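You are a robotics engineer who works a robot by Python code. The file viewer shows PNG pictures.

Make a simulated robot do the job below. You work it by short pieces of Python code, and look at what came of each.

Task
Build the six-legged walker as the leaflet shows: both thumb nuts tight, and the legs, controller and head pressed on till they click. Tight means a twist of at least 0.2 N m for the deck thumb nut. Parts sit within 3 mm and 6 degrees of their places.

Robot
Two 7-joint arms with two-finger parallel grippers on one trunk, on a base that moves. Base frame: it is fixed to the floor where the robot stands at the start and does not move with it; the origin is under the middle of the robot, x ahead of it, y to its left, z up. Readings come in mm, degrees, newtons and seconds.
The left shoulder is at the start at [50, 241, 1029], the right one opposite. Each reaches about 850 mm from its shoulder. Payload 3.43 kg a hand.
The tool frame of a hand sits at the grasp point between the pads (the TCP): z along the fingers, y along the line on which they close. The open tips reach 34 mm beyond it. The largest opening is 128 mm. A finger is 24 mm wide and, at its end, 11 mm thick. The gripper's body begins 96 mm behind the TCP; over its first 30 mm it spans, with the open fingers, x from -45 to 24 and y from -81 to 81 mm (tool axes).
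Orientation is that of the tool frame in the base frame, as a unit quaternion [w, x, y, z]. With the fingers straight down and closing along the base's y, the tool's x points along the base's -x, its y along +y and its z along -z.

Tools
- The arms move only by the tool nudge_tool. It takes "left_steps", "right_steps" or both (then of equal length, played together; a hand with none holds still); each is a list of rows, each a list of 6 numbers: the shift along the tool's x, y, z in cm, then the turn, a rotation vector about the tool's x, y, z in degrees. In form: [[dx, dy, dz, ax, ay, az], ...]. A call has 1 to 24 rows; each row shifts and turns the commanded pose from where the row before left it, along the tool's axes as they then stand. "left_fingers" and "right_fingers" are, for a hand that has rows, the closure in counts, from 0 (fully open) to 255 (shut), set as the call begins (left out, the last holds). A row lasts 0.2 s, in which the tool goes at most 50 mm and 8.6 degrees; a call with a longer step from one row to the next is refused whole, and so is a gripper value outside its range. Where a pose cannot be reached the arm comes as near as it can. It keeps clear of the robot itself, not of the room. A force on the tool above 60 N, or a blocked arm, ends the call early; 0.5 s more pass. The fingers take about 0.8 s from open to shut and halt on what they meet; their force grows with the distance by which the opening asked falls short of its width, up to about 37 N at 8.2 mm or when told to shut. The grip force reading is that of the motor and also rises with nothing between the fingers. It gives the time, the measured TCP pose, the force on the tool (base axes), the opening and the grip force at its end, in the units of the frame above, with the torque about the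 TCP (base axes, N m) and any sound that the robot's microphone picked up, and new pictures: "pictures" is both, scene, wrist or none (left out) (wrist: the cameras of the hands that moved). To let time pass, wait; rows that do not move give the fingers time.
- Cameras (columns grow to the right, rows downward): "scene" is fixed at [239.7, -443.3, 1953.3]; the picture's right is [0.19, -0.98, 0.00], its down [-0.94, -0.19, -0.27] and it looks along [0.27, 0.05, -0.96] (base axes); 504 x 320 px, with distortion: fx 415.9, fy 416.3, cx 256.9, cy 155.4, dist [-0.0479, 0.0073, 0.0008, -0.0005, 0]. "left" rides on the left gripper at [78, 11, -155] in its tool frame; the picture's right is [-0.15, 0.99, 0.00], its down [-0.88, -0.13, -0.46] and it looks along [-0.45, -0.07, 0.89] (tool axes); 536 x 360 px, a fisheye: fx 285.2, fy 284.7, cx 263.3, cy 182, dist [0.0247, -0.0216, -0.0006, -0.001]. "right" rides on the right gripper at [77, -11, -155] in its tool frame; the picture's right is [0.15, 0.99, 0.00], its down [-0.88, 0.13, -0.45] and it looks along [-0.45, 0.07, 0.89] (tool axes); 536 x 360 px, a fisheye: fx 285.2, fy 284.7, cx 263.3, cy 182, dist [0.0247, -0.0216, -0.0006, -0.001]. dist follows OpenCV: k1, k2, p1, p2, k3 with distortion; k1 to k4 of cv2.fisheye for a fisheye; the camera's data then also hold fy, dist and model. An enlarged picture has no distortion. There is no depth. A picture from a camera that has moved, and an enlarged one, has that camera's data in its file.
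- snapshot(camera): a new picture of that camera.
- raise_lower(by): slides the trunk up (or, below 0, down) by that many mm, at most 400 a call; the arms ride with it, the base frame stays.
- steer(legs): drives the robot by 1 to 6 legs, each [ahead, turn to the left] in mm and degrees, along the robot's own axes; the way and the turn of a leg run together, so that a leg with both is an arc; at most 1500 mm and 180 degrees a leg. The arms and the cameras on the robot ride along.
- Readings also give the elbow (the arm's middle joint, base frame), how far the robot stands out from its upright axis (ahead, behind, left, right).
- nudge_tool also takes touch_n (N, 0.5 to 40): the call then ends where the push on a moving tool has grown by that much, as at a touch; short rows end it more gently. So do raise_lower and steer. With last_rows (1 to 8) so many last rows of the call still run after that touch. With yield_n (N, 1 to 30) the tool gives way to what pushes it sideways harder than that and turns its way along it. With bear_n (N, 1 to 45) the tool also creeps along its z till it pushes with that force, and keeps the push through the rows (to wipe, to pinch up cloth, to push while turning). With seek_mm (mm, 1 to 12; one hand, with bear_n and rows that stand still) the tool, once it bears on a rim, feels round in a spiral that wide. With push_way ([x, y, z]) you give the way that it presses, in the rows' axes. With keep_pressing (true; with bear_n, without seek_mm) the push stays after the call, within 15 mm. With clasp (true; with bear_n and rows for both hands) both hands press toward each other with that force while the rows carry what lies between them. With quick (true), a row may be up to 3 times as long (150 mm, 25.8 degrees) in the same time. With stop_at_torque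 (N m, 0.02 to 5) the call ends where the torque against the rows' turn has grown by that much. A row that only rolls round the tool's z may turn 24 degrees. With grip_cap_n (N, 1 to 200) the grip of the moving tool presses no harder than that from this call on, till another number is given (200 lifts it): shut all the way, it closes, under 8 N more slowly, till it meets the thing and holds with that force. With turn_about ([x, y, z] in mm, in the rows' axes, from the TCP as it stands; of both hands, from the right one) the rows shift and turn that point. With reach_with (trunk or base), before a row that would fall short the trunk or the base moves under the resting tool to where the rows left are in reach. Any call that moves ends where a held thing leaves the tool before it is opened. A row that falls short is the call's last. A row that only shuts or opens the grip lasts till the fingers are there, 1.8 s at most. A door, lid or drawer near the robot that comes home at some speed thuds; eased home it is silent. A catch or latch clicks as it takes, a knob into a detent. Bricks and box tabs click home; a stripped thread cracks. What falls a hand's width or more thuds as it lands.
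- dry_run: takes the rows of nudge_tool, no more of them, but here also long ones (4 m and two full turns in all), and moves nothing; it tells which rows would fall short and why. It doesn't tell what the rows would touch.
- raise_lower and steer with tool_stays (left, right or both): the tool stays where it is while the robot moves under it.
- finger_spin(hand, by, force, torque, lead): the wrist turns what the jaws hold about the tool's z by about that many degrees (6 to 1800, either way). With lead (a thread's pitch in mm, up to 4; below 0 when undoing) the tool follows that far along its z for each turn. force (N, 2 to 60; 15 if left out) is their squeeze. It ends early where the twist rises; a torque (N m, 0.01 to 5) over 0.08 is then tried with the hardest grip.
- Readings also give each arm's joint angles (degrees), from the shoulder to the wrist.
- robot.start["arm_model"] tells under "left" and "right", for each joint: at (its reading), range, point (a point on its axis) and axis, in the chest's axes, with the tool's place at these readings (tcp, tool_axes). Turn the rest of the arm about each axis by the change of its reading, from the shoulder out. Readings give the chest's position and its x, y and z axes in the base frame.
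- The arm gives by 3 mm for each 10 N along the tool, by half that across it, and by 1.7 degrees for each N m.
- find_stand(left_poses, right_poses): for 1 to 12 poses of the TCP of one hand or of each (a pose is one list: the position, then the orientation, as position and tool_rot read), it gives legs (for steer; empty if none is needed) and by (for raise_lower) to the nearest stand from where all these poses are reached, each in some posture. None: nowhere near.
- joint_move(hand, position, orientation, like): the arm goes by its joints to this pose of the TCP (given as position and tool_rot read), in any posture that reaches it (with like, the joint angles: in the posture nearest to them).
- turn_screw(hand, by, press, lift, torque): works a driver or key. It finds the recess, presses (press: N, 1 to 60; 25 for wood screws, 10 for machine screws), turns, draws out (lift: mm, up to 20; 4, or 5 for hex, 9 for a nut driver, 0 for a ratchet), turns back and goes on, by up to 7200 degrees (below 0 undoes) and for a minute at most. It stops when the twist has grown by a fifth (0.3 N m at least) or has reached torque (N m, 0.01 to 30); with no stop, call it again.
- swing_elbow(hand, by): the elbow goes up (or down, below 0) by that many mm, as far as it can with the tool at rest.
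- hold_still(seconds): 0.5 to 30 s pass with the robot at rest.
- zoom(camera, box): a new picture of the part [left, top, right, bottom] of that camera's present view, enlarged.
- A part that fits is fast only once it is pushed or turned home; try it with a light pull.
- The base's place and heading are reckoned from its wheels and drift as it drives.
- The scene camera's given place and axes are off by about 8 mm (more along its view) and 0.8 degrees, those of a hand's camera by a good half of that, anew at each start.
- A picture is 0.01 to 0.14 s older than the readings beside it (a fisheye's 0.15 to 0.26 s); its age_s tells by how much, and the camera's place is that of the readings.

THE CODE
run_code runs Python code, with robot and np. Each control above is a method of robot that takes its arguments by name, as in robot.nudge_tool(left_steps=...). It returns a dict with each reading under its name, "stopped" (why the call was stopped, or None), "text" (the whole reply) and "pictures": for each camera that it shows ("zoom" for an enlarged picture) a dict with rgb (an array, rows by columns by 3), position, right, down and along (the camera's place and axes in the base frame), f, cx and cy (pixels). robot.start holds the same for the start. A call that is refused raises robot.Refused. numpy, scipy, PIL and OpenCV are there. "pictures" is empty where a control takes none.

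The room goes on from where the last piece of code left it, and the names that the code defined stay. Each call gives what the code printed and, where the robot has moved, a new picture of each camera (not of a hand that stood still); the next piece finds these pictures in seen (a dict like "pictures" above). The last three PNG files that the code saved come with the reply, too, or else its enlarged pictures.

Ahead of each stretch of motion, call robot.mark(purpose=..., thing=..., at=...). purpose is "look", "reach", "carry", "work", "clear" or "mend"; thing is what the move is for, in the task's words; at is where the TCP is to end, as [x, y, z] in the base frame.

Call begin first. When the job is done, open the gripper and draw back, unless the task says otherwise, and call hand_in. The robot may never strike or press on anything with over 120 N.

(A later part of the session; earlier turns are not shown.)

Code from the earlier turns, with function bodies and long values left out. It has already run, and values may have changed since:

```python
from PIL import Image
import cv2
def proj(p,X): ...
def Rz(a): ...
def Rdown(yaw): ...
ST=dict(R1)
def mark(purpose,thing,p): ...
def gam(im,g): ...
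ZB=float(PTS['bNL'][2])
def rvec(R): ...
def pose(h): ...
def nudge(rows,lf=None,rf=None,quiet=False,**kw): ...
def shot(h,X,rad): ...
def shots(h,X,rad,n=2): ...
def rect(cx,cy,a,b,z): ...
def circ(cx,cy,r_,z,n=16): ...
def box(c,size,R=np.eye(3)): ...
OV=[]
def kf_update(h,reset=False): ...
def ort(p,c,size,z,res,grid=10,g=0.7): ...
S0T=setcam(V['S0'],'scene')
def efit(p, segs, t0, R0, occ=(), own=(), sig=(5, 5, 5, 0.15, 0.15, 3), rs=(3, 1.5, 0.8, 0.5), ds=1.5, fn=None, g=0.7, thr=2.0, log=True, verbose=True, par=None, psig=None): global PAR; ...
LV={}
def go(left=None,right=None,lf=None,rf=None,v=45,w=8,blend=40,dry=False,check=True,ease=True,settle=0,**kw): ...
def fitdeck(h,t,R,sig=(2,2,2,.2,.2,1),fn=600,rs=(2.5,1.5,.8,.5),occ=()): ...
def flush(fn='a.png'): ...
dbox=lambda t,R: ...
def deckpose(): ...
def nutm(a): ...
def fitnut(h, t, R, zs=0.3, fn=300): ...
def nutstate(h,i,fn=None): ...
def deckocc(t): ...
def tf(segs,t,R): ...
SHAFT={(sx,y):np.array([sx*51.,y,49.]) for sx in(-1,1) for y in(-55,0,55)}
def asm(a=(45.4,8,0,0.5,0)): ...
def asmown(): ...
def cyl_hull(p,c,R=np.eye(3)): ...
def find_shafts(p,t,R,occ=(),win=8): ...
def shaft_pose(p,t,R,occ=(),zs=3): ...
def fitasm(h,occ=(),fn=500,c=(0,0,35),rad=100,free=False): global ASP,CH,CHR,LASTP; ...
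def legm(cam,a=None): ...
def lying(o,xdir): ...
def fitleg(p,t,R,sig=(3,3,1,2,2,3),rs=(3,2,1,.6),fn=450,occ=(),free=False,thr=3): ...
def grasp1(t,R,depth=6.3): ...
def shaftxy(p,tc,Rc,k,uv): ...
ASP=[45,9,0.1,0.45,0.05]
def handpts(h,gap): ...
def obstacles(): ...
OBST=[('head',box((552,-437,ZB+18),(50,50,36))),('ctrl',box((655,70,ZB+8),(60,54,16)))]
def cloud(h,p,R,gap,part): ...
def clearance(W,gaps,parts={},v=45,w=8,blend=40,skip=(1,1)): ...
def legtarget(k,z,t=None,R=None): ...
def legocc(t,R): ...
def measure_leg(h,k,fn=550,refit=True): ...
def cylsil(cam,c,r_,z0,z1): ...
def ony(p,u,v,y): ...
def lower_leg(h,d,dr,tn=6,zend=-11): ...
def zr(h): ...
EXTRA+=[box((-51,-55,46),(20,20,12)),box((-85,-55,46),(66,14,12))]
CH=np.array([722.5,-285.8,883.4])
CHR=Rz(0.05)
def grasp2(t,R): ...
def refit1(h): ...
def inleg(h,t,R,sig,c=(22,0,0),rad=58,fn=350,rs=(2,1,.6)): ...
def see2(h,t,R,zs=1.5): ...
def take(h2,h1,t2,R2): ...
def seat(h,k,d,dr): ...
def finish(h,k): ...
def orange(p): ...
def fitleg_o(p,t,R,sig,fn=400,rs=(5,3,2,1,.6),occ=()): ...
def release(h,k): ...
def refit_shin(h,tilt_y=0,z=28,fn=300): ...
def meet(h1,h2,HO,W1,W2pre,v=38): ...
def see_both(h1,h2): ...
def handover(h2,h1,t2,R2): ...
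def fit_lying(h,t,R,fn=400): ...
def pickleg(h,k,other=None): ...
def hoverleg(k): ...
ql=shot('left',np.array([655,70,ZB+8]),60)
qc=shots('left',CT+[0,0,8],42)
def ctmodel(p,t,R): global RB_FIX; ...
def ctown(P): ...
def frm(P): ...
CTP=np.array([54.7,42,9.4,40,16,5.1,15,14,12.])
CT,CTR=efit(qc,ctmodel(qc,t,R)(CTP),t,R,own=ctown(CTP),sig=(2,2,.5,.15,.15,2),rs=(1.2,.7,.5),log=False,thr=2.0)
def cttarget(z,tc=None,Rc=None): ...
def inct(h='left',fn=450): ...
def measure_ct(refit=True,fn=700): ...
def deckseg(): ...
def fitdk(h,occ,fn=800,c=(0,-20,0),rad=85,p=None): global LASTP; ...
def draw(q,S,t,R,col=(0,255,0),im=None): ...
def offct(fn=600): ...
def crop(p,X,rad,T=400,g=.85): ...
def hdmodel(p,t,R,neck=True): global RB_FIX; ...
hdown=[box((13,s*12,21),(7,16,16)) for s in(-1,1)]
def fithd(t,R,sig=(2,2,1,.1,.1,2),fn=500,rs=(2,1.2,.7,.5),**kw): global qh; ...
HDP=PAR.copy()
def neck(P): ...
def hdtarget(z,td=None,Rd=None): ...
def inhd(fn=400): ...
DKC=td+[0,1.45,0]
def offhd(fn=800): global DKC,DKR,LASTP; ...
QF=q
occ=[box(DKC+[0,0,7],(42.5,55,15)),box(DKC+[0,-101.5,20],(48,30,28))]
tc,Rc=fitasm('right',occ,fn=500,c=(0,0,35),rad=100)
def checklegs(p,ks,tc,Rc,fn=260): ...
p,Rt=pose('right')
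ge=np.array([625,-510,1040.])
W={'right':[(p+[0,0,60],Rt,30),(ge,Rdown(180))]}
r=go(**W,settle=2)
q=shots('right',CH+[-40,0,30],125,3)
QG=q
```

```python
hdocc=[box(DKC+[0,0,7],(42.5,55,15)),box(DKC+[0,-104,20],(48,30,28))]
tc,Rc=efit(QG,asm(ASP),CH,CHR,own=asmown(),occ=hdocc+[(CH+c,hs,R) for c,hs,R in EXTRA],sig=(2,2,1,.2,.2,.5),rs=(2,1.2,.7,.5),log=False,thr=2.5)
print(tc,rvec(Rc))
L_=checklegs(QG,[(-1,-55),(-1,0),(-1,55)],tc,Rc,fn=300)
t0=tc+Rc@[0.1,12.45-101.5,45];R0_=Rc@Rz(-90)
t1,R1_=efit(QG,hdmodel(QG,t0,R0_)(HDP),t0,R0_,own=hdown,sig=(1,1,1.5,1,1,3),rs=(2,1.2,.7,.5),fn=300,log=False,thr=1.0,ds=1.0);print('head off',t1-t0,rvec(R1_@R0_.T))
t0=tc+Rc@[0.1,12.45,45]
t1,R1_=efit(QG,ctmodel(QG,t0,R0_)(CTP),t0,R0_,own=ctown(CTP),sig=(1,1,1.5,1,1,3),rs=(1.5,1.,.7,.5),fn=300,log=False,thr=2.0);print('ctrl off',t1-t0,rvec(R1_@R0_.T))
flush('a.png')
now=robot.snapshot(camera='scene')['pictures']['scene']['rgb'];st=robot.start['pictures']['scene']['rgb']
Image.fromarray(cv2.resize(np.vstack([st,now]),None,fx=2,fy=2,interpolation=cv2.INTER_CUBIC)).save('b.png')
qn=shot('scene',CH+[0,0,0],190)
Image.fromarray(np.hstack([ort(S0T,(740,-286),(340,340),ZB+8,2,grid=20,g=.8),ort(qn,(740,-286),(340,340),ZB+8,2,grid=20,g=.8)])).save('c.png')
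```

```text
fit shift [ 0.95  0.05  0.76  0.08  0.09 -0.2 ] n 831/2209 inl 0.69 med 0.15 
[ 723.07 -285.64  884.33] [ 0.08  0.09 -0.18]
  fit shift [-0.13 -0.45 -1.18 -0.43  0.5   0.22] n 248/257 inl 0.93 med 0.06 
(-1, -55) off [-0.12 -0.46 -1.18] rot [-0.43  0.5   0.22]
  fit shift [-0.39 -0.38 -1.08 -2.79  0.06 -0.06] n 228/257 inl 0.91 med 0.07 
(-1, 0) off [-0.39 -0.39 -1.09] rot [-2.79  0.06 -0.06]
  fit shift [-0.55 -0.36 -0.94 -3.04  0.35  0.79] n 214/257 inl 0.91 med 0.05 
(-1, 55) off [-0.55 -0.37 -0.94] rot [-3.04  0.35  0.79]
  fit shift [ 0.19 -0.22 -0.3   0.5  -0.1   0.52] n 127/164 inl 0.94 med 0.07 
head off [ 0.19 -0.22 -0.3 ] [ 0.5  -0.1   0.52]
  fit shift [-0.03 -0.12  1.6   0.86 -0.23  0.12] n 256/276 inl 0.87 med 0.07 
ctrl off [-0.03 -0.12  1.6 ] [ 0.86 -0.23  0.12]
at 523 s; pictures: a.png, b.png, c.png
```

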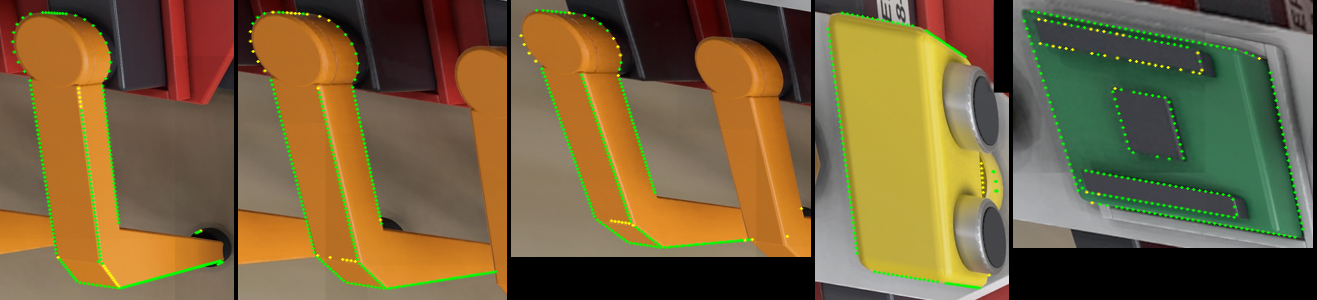

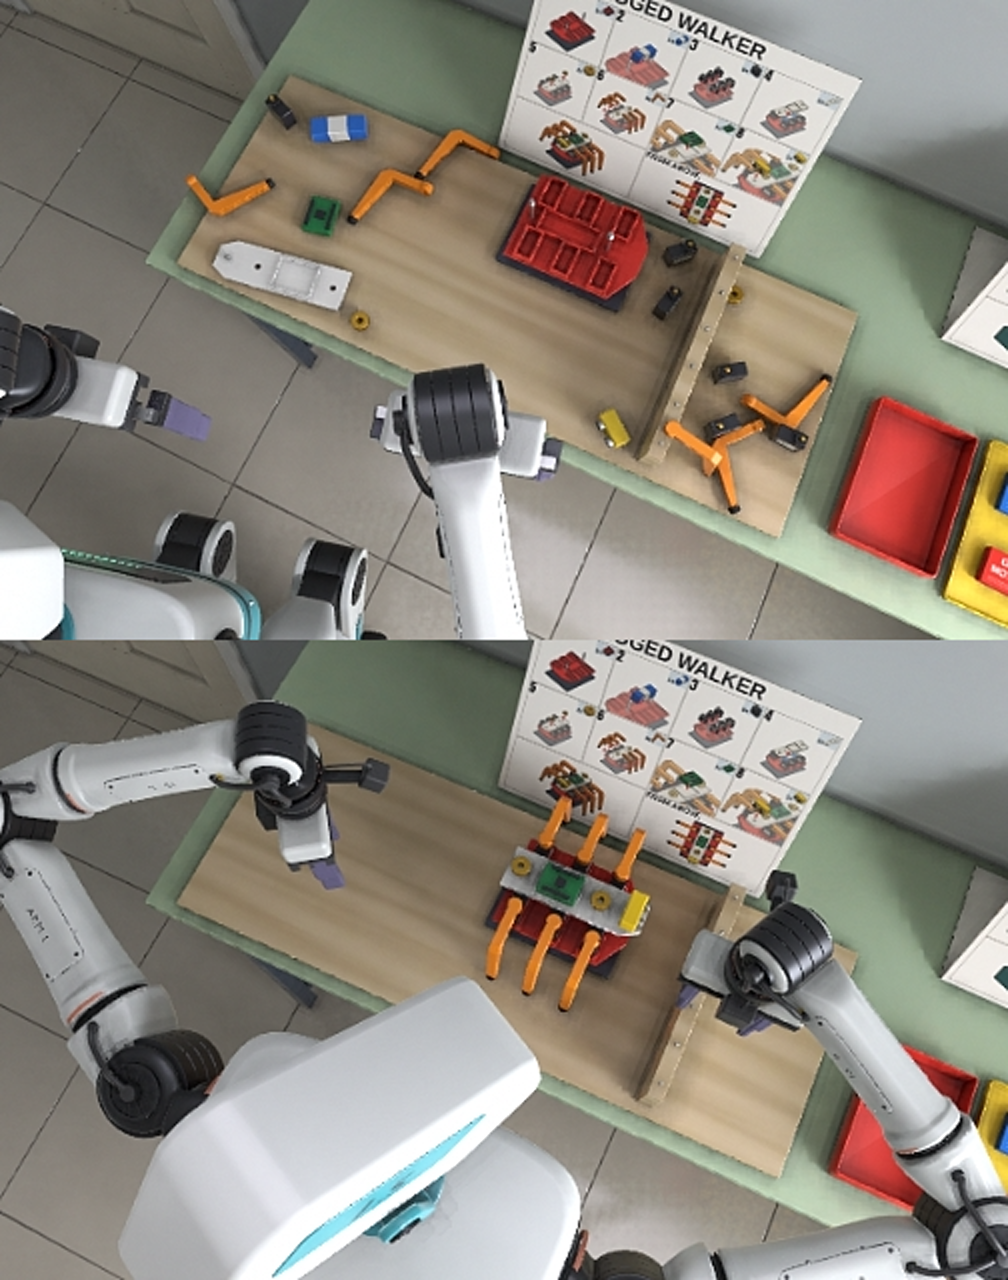

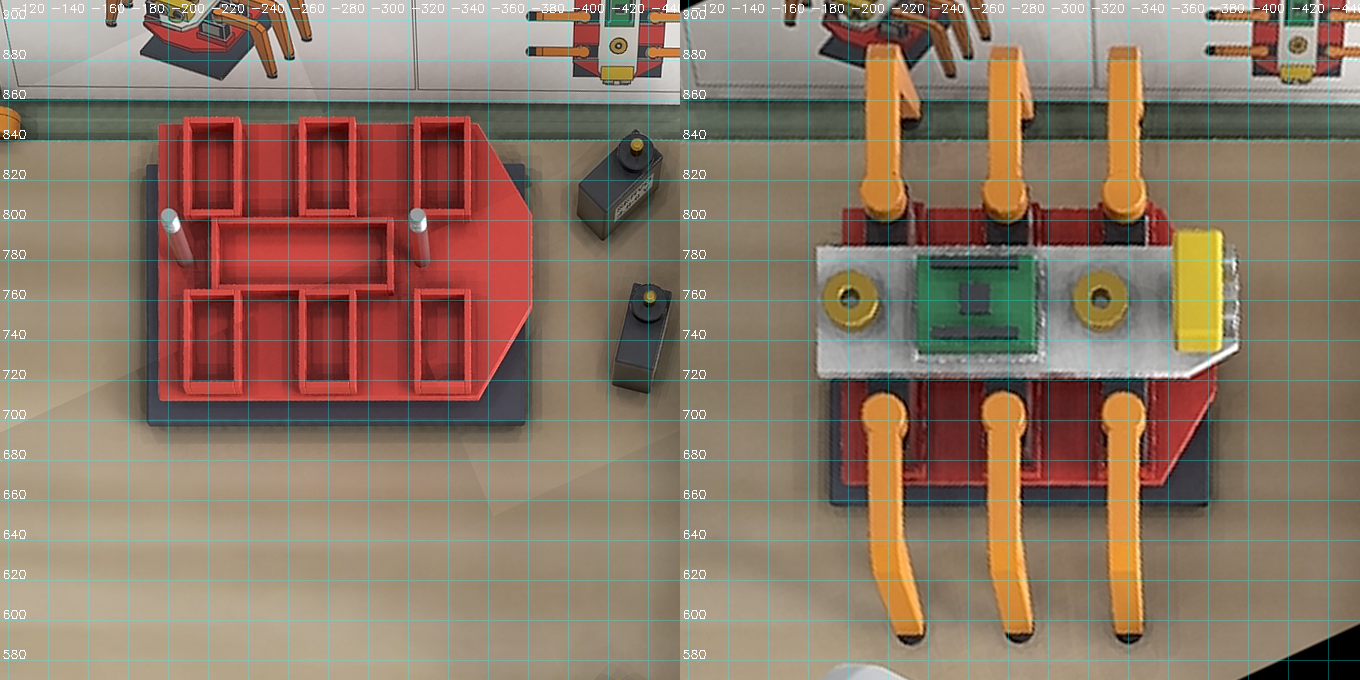

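```python
t0=tc+Rc@[0.1,12.45,45]
z_=shot('right',t0+[0,-10,4],40);qz=crop(z_,t0+[0,-8,4],36,T=1100,g=.9);OV.clear()
def frm2(P):
    fh=P[0];S=rect(0,0,49,61,fh)+rect(0,0,43,55,fh)+[rect(0,0,49,61,0)[0]]
    return S
td,Rd=efit(QG,deckseg()[:6]*2+rect(0,0,49,61,2.7)+circ(0,-57,12.5,14,12)*0,t0,Rc,occ=hdocc+[box(t0+[0,s*57,7],(24,24,14)) for s in(-1,1)],sig=(1,1,1.5,.15,.15,.5),rs=(1.5,.8,.5),log=False,thr=2)
print(td-t0)
im=draw(qz,frm2([2.7]),td,Rd);im=draw(qz,tf(rect(0,16,40,5.1,15)+rect(0,-16,40,5.1,15)+rect(0,0,14,14,12)+rect(0,0,54.7,42,9.4),np.zeros(3),Rz(-90)),td,Rd,(255,0,0),im)
OV.append(im);flush()
print('px per mm of height',proj(qz,td+[0,-27,5])-proj(qz,td+[0,-27,4]),'per mm y',proj(qz,td+[0,-26,4])-proj(qz,td+[0,-27,4]))
```

```text
fit shift [ 0.01 -0.97  1.   -0.13 -0.06  0.06] n 661/782 inl 0.94 med 0.05 
[ 0.01 -0.97  1.  ]
px per mm of height [[ 0.07 -9.54]] per mm y [[ -1.64 -12.67]]
at 523 s; pictures: a.png
```

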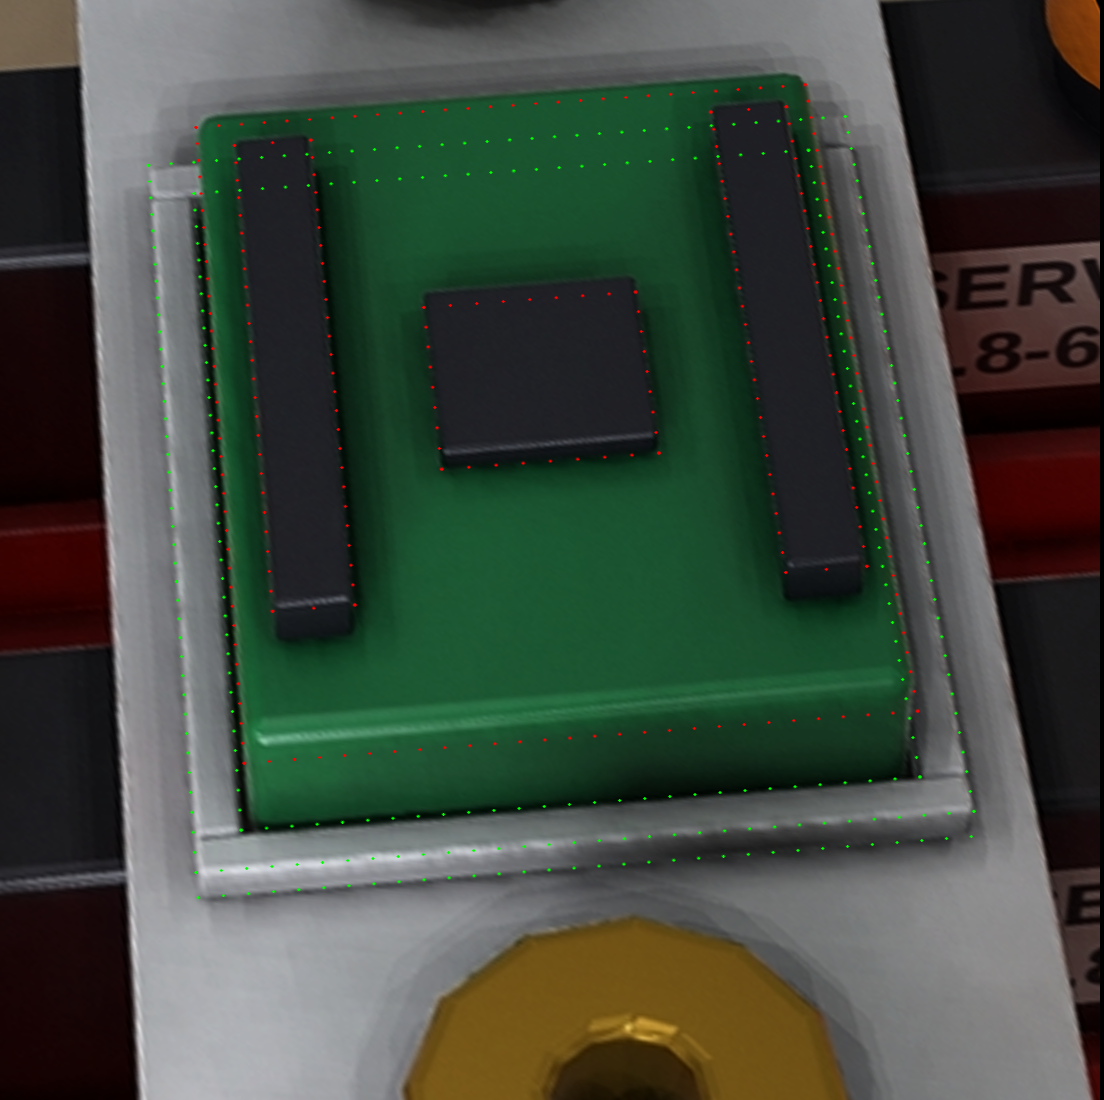

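```python
for CP in (np.array([54,42,12,40,16,5,16,14,14.]),np.array([54,42,11,40,16,5,15,14,13.])):
    print(CP)
    for nm,p in (('ql',ql),('pl',LV['l_ctrl']),('qc',qc)):
        t1,R1_=efit(p,ctmodel(p,CT,CTR)(CP),CT,CTR,own=ctown(CP),sig=(2,2,1,.15,.15,2),rs=(1.5,.8,.5),log=False,thr=2.0);print(nm,'height over board',t1[2]-ZB)
    R0_=Rd@Rz(-90)
    t1,R1_=efit(QG,ctmodel(QG,td,R0_)(CP),td,R0_,own=ctown(CP),occ=[box(td+[0,-29,1.3],(49,3,2.7)),box(td+[-23,0,1.3],(3,61,2.7))],sig=(.3,.3,1.5,1,1,1),rs=(1.2,.7,.5),fn=500,log=False,thr=2.0);print('ctrl off',t1-td,rvec(R1_@R0_.T))
flush()
```

```text
[54. 42. 12. 40. 16.  5. 16. 14. 14.]
  fit shift [ 0.64 -0.56 -0.28  0.02 -0.01 -0.34] n 243/278 inl 0.82 med 0.10 
ql height over board -0.08963875220217687
  fit shift [ 0.04 -0.54 -1.11  0.02  0.05 -0.19] n 278/278 inl 0.87 med 0.08 
pl height over board -0.9195850356145456
  fit shift [ 0.25  0.03 -0.89  0.02 -0.03 -0.13] n 278/278 inl 0.91 med 0.07 
qc height over board -0.6967199925793466
  fit shift [-0.04 -0.04 -0.47  0.21 -0.16  0.03] n 239/278 inl 0.75 med 0.11 
ctrl off [-0.04 -0.04 -0.47] [ 0.21 -0.16  0.03]
[54. 42. 11. 40. 16.  5. 15. 14. 13.]
  fit shift [ 0.47  0.41 -0.07  0.04  0.01 -0.28] n 228/278 inl 0.80 med 0.11 
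ql height over board 0.1202477711302663
  fit shift [ 0.04 -0.54 -0.26  0.01  0.02 -0.16] n 278/278 inl 0.85 med 0.09 
pl height over board -0.06861887805769129
  fit shift [ 0.42  0.06  0.15  0.02 -0.01 -0.1 ] n 278/278 inl 0.89 med 0.06 
qc height over board 0.34490602563369066
  fit shift [-0.05  0.03  0.45  0.22 -0.19  0.01] n 238/278 inl 0.75 med 0.11 
ctrl off [-0.05  0.03  0.45] [ 0.22 -0.19  0.01]
at 523 s; pictures: a.png
```

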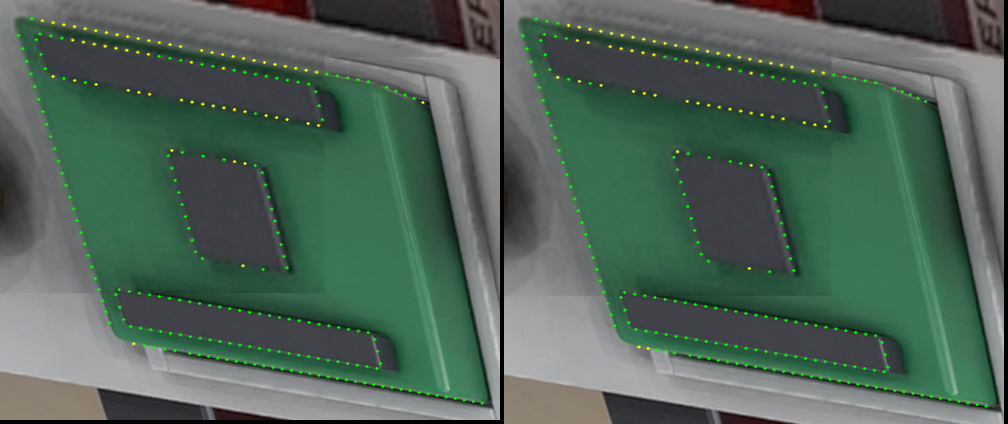

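```python
for k in sorted(SHAFT):
    t,R=legtarget(k,-6,tc,Rc)
    try:
        a0=np.arctan2(*(QG['position']-t)[[1,0]])
        c=[(9.7*np.cos(a),9.7*np.sin(a),11.6) for a in a0+np.pi+np.radians(np.linspace(-45,45,9))];S=[(c[i],c[i+1]) for i in range(8)]
        c=[(9.8*np.cos(a),9.8*np.sin(a),0.3) for a in a0+np.radians(np.linspace(-45,45,9))];S+=[(c[i],c[i+1]) for i in range(8)]
        t2,_=efit(QG,S,t,np.eye(3),sig=(.3,.01,3,.01,.01,.01),rs=(2,1,.6),ds=.5,fn=200,thr=4,verbose=False);print(k,'hub height off',round((t2-t)[2],2))
    except Exception as e: print(k,e)
flush();print(ST['left_finger_gap'],ST['right_finger_gap'],pose('left')[0],pose('right')[0])
```

```text
(-1, -55) hub height off -1.03
(-1, 0) hub height off -0.67
(-1, 55) hub height off -1.07
(1, -55) hub height off -0.91
(1, 0) hub height off -0.99
(1, 55) hub height off -0.49
50.8 65.9 [ 601.68  -19.74 1057.93] [ 624.01 -508.1  1040.42]
at 523 s; pictures: a.png
```

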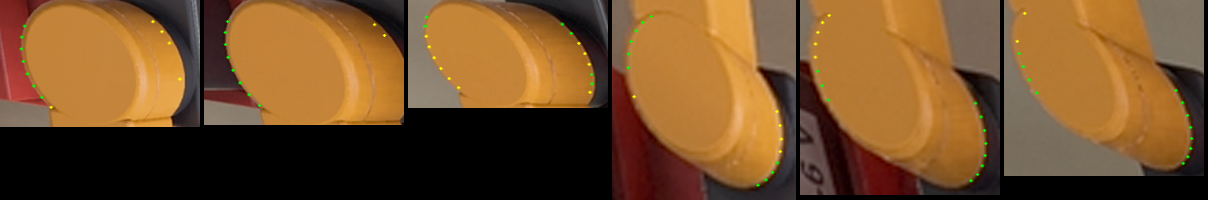

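Request:
hand_in()

```text
Handed in.
```

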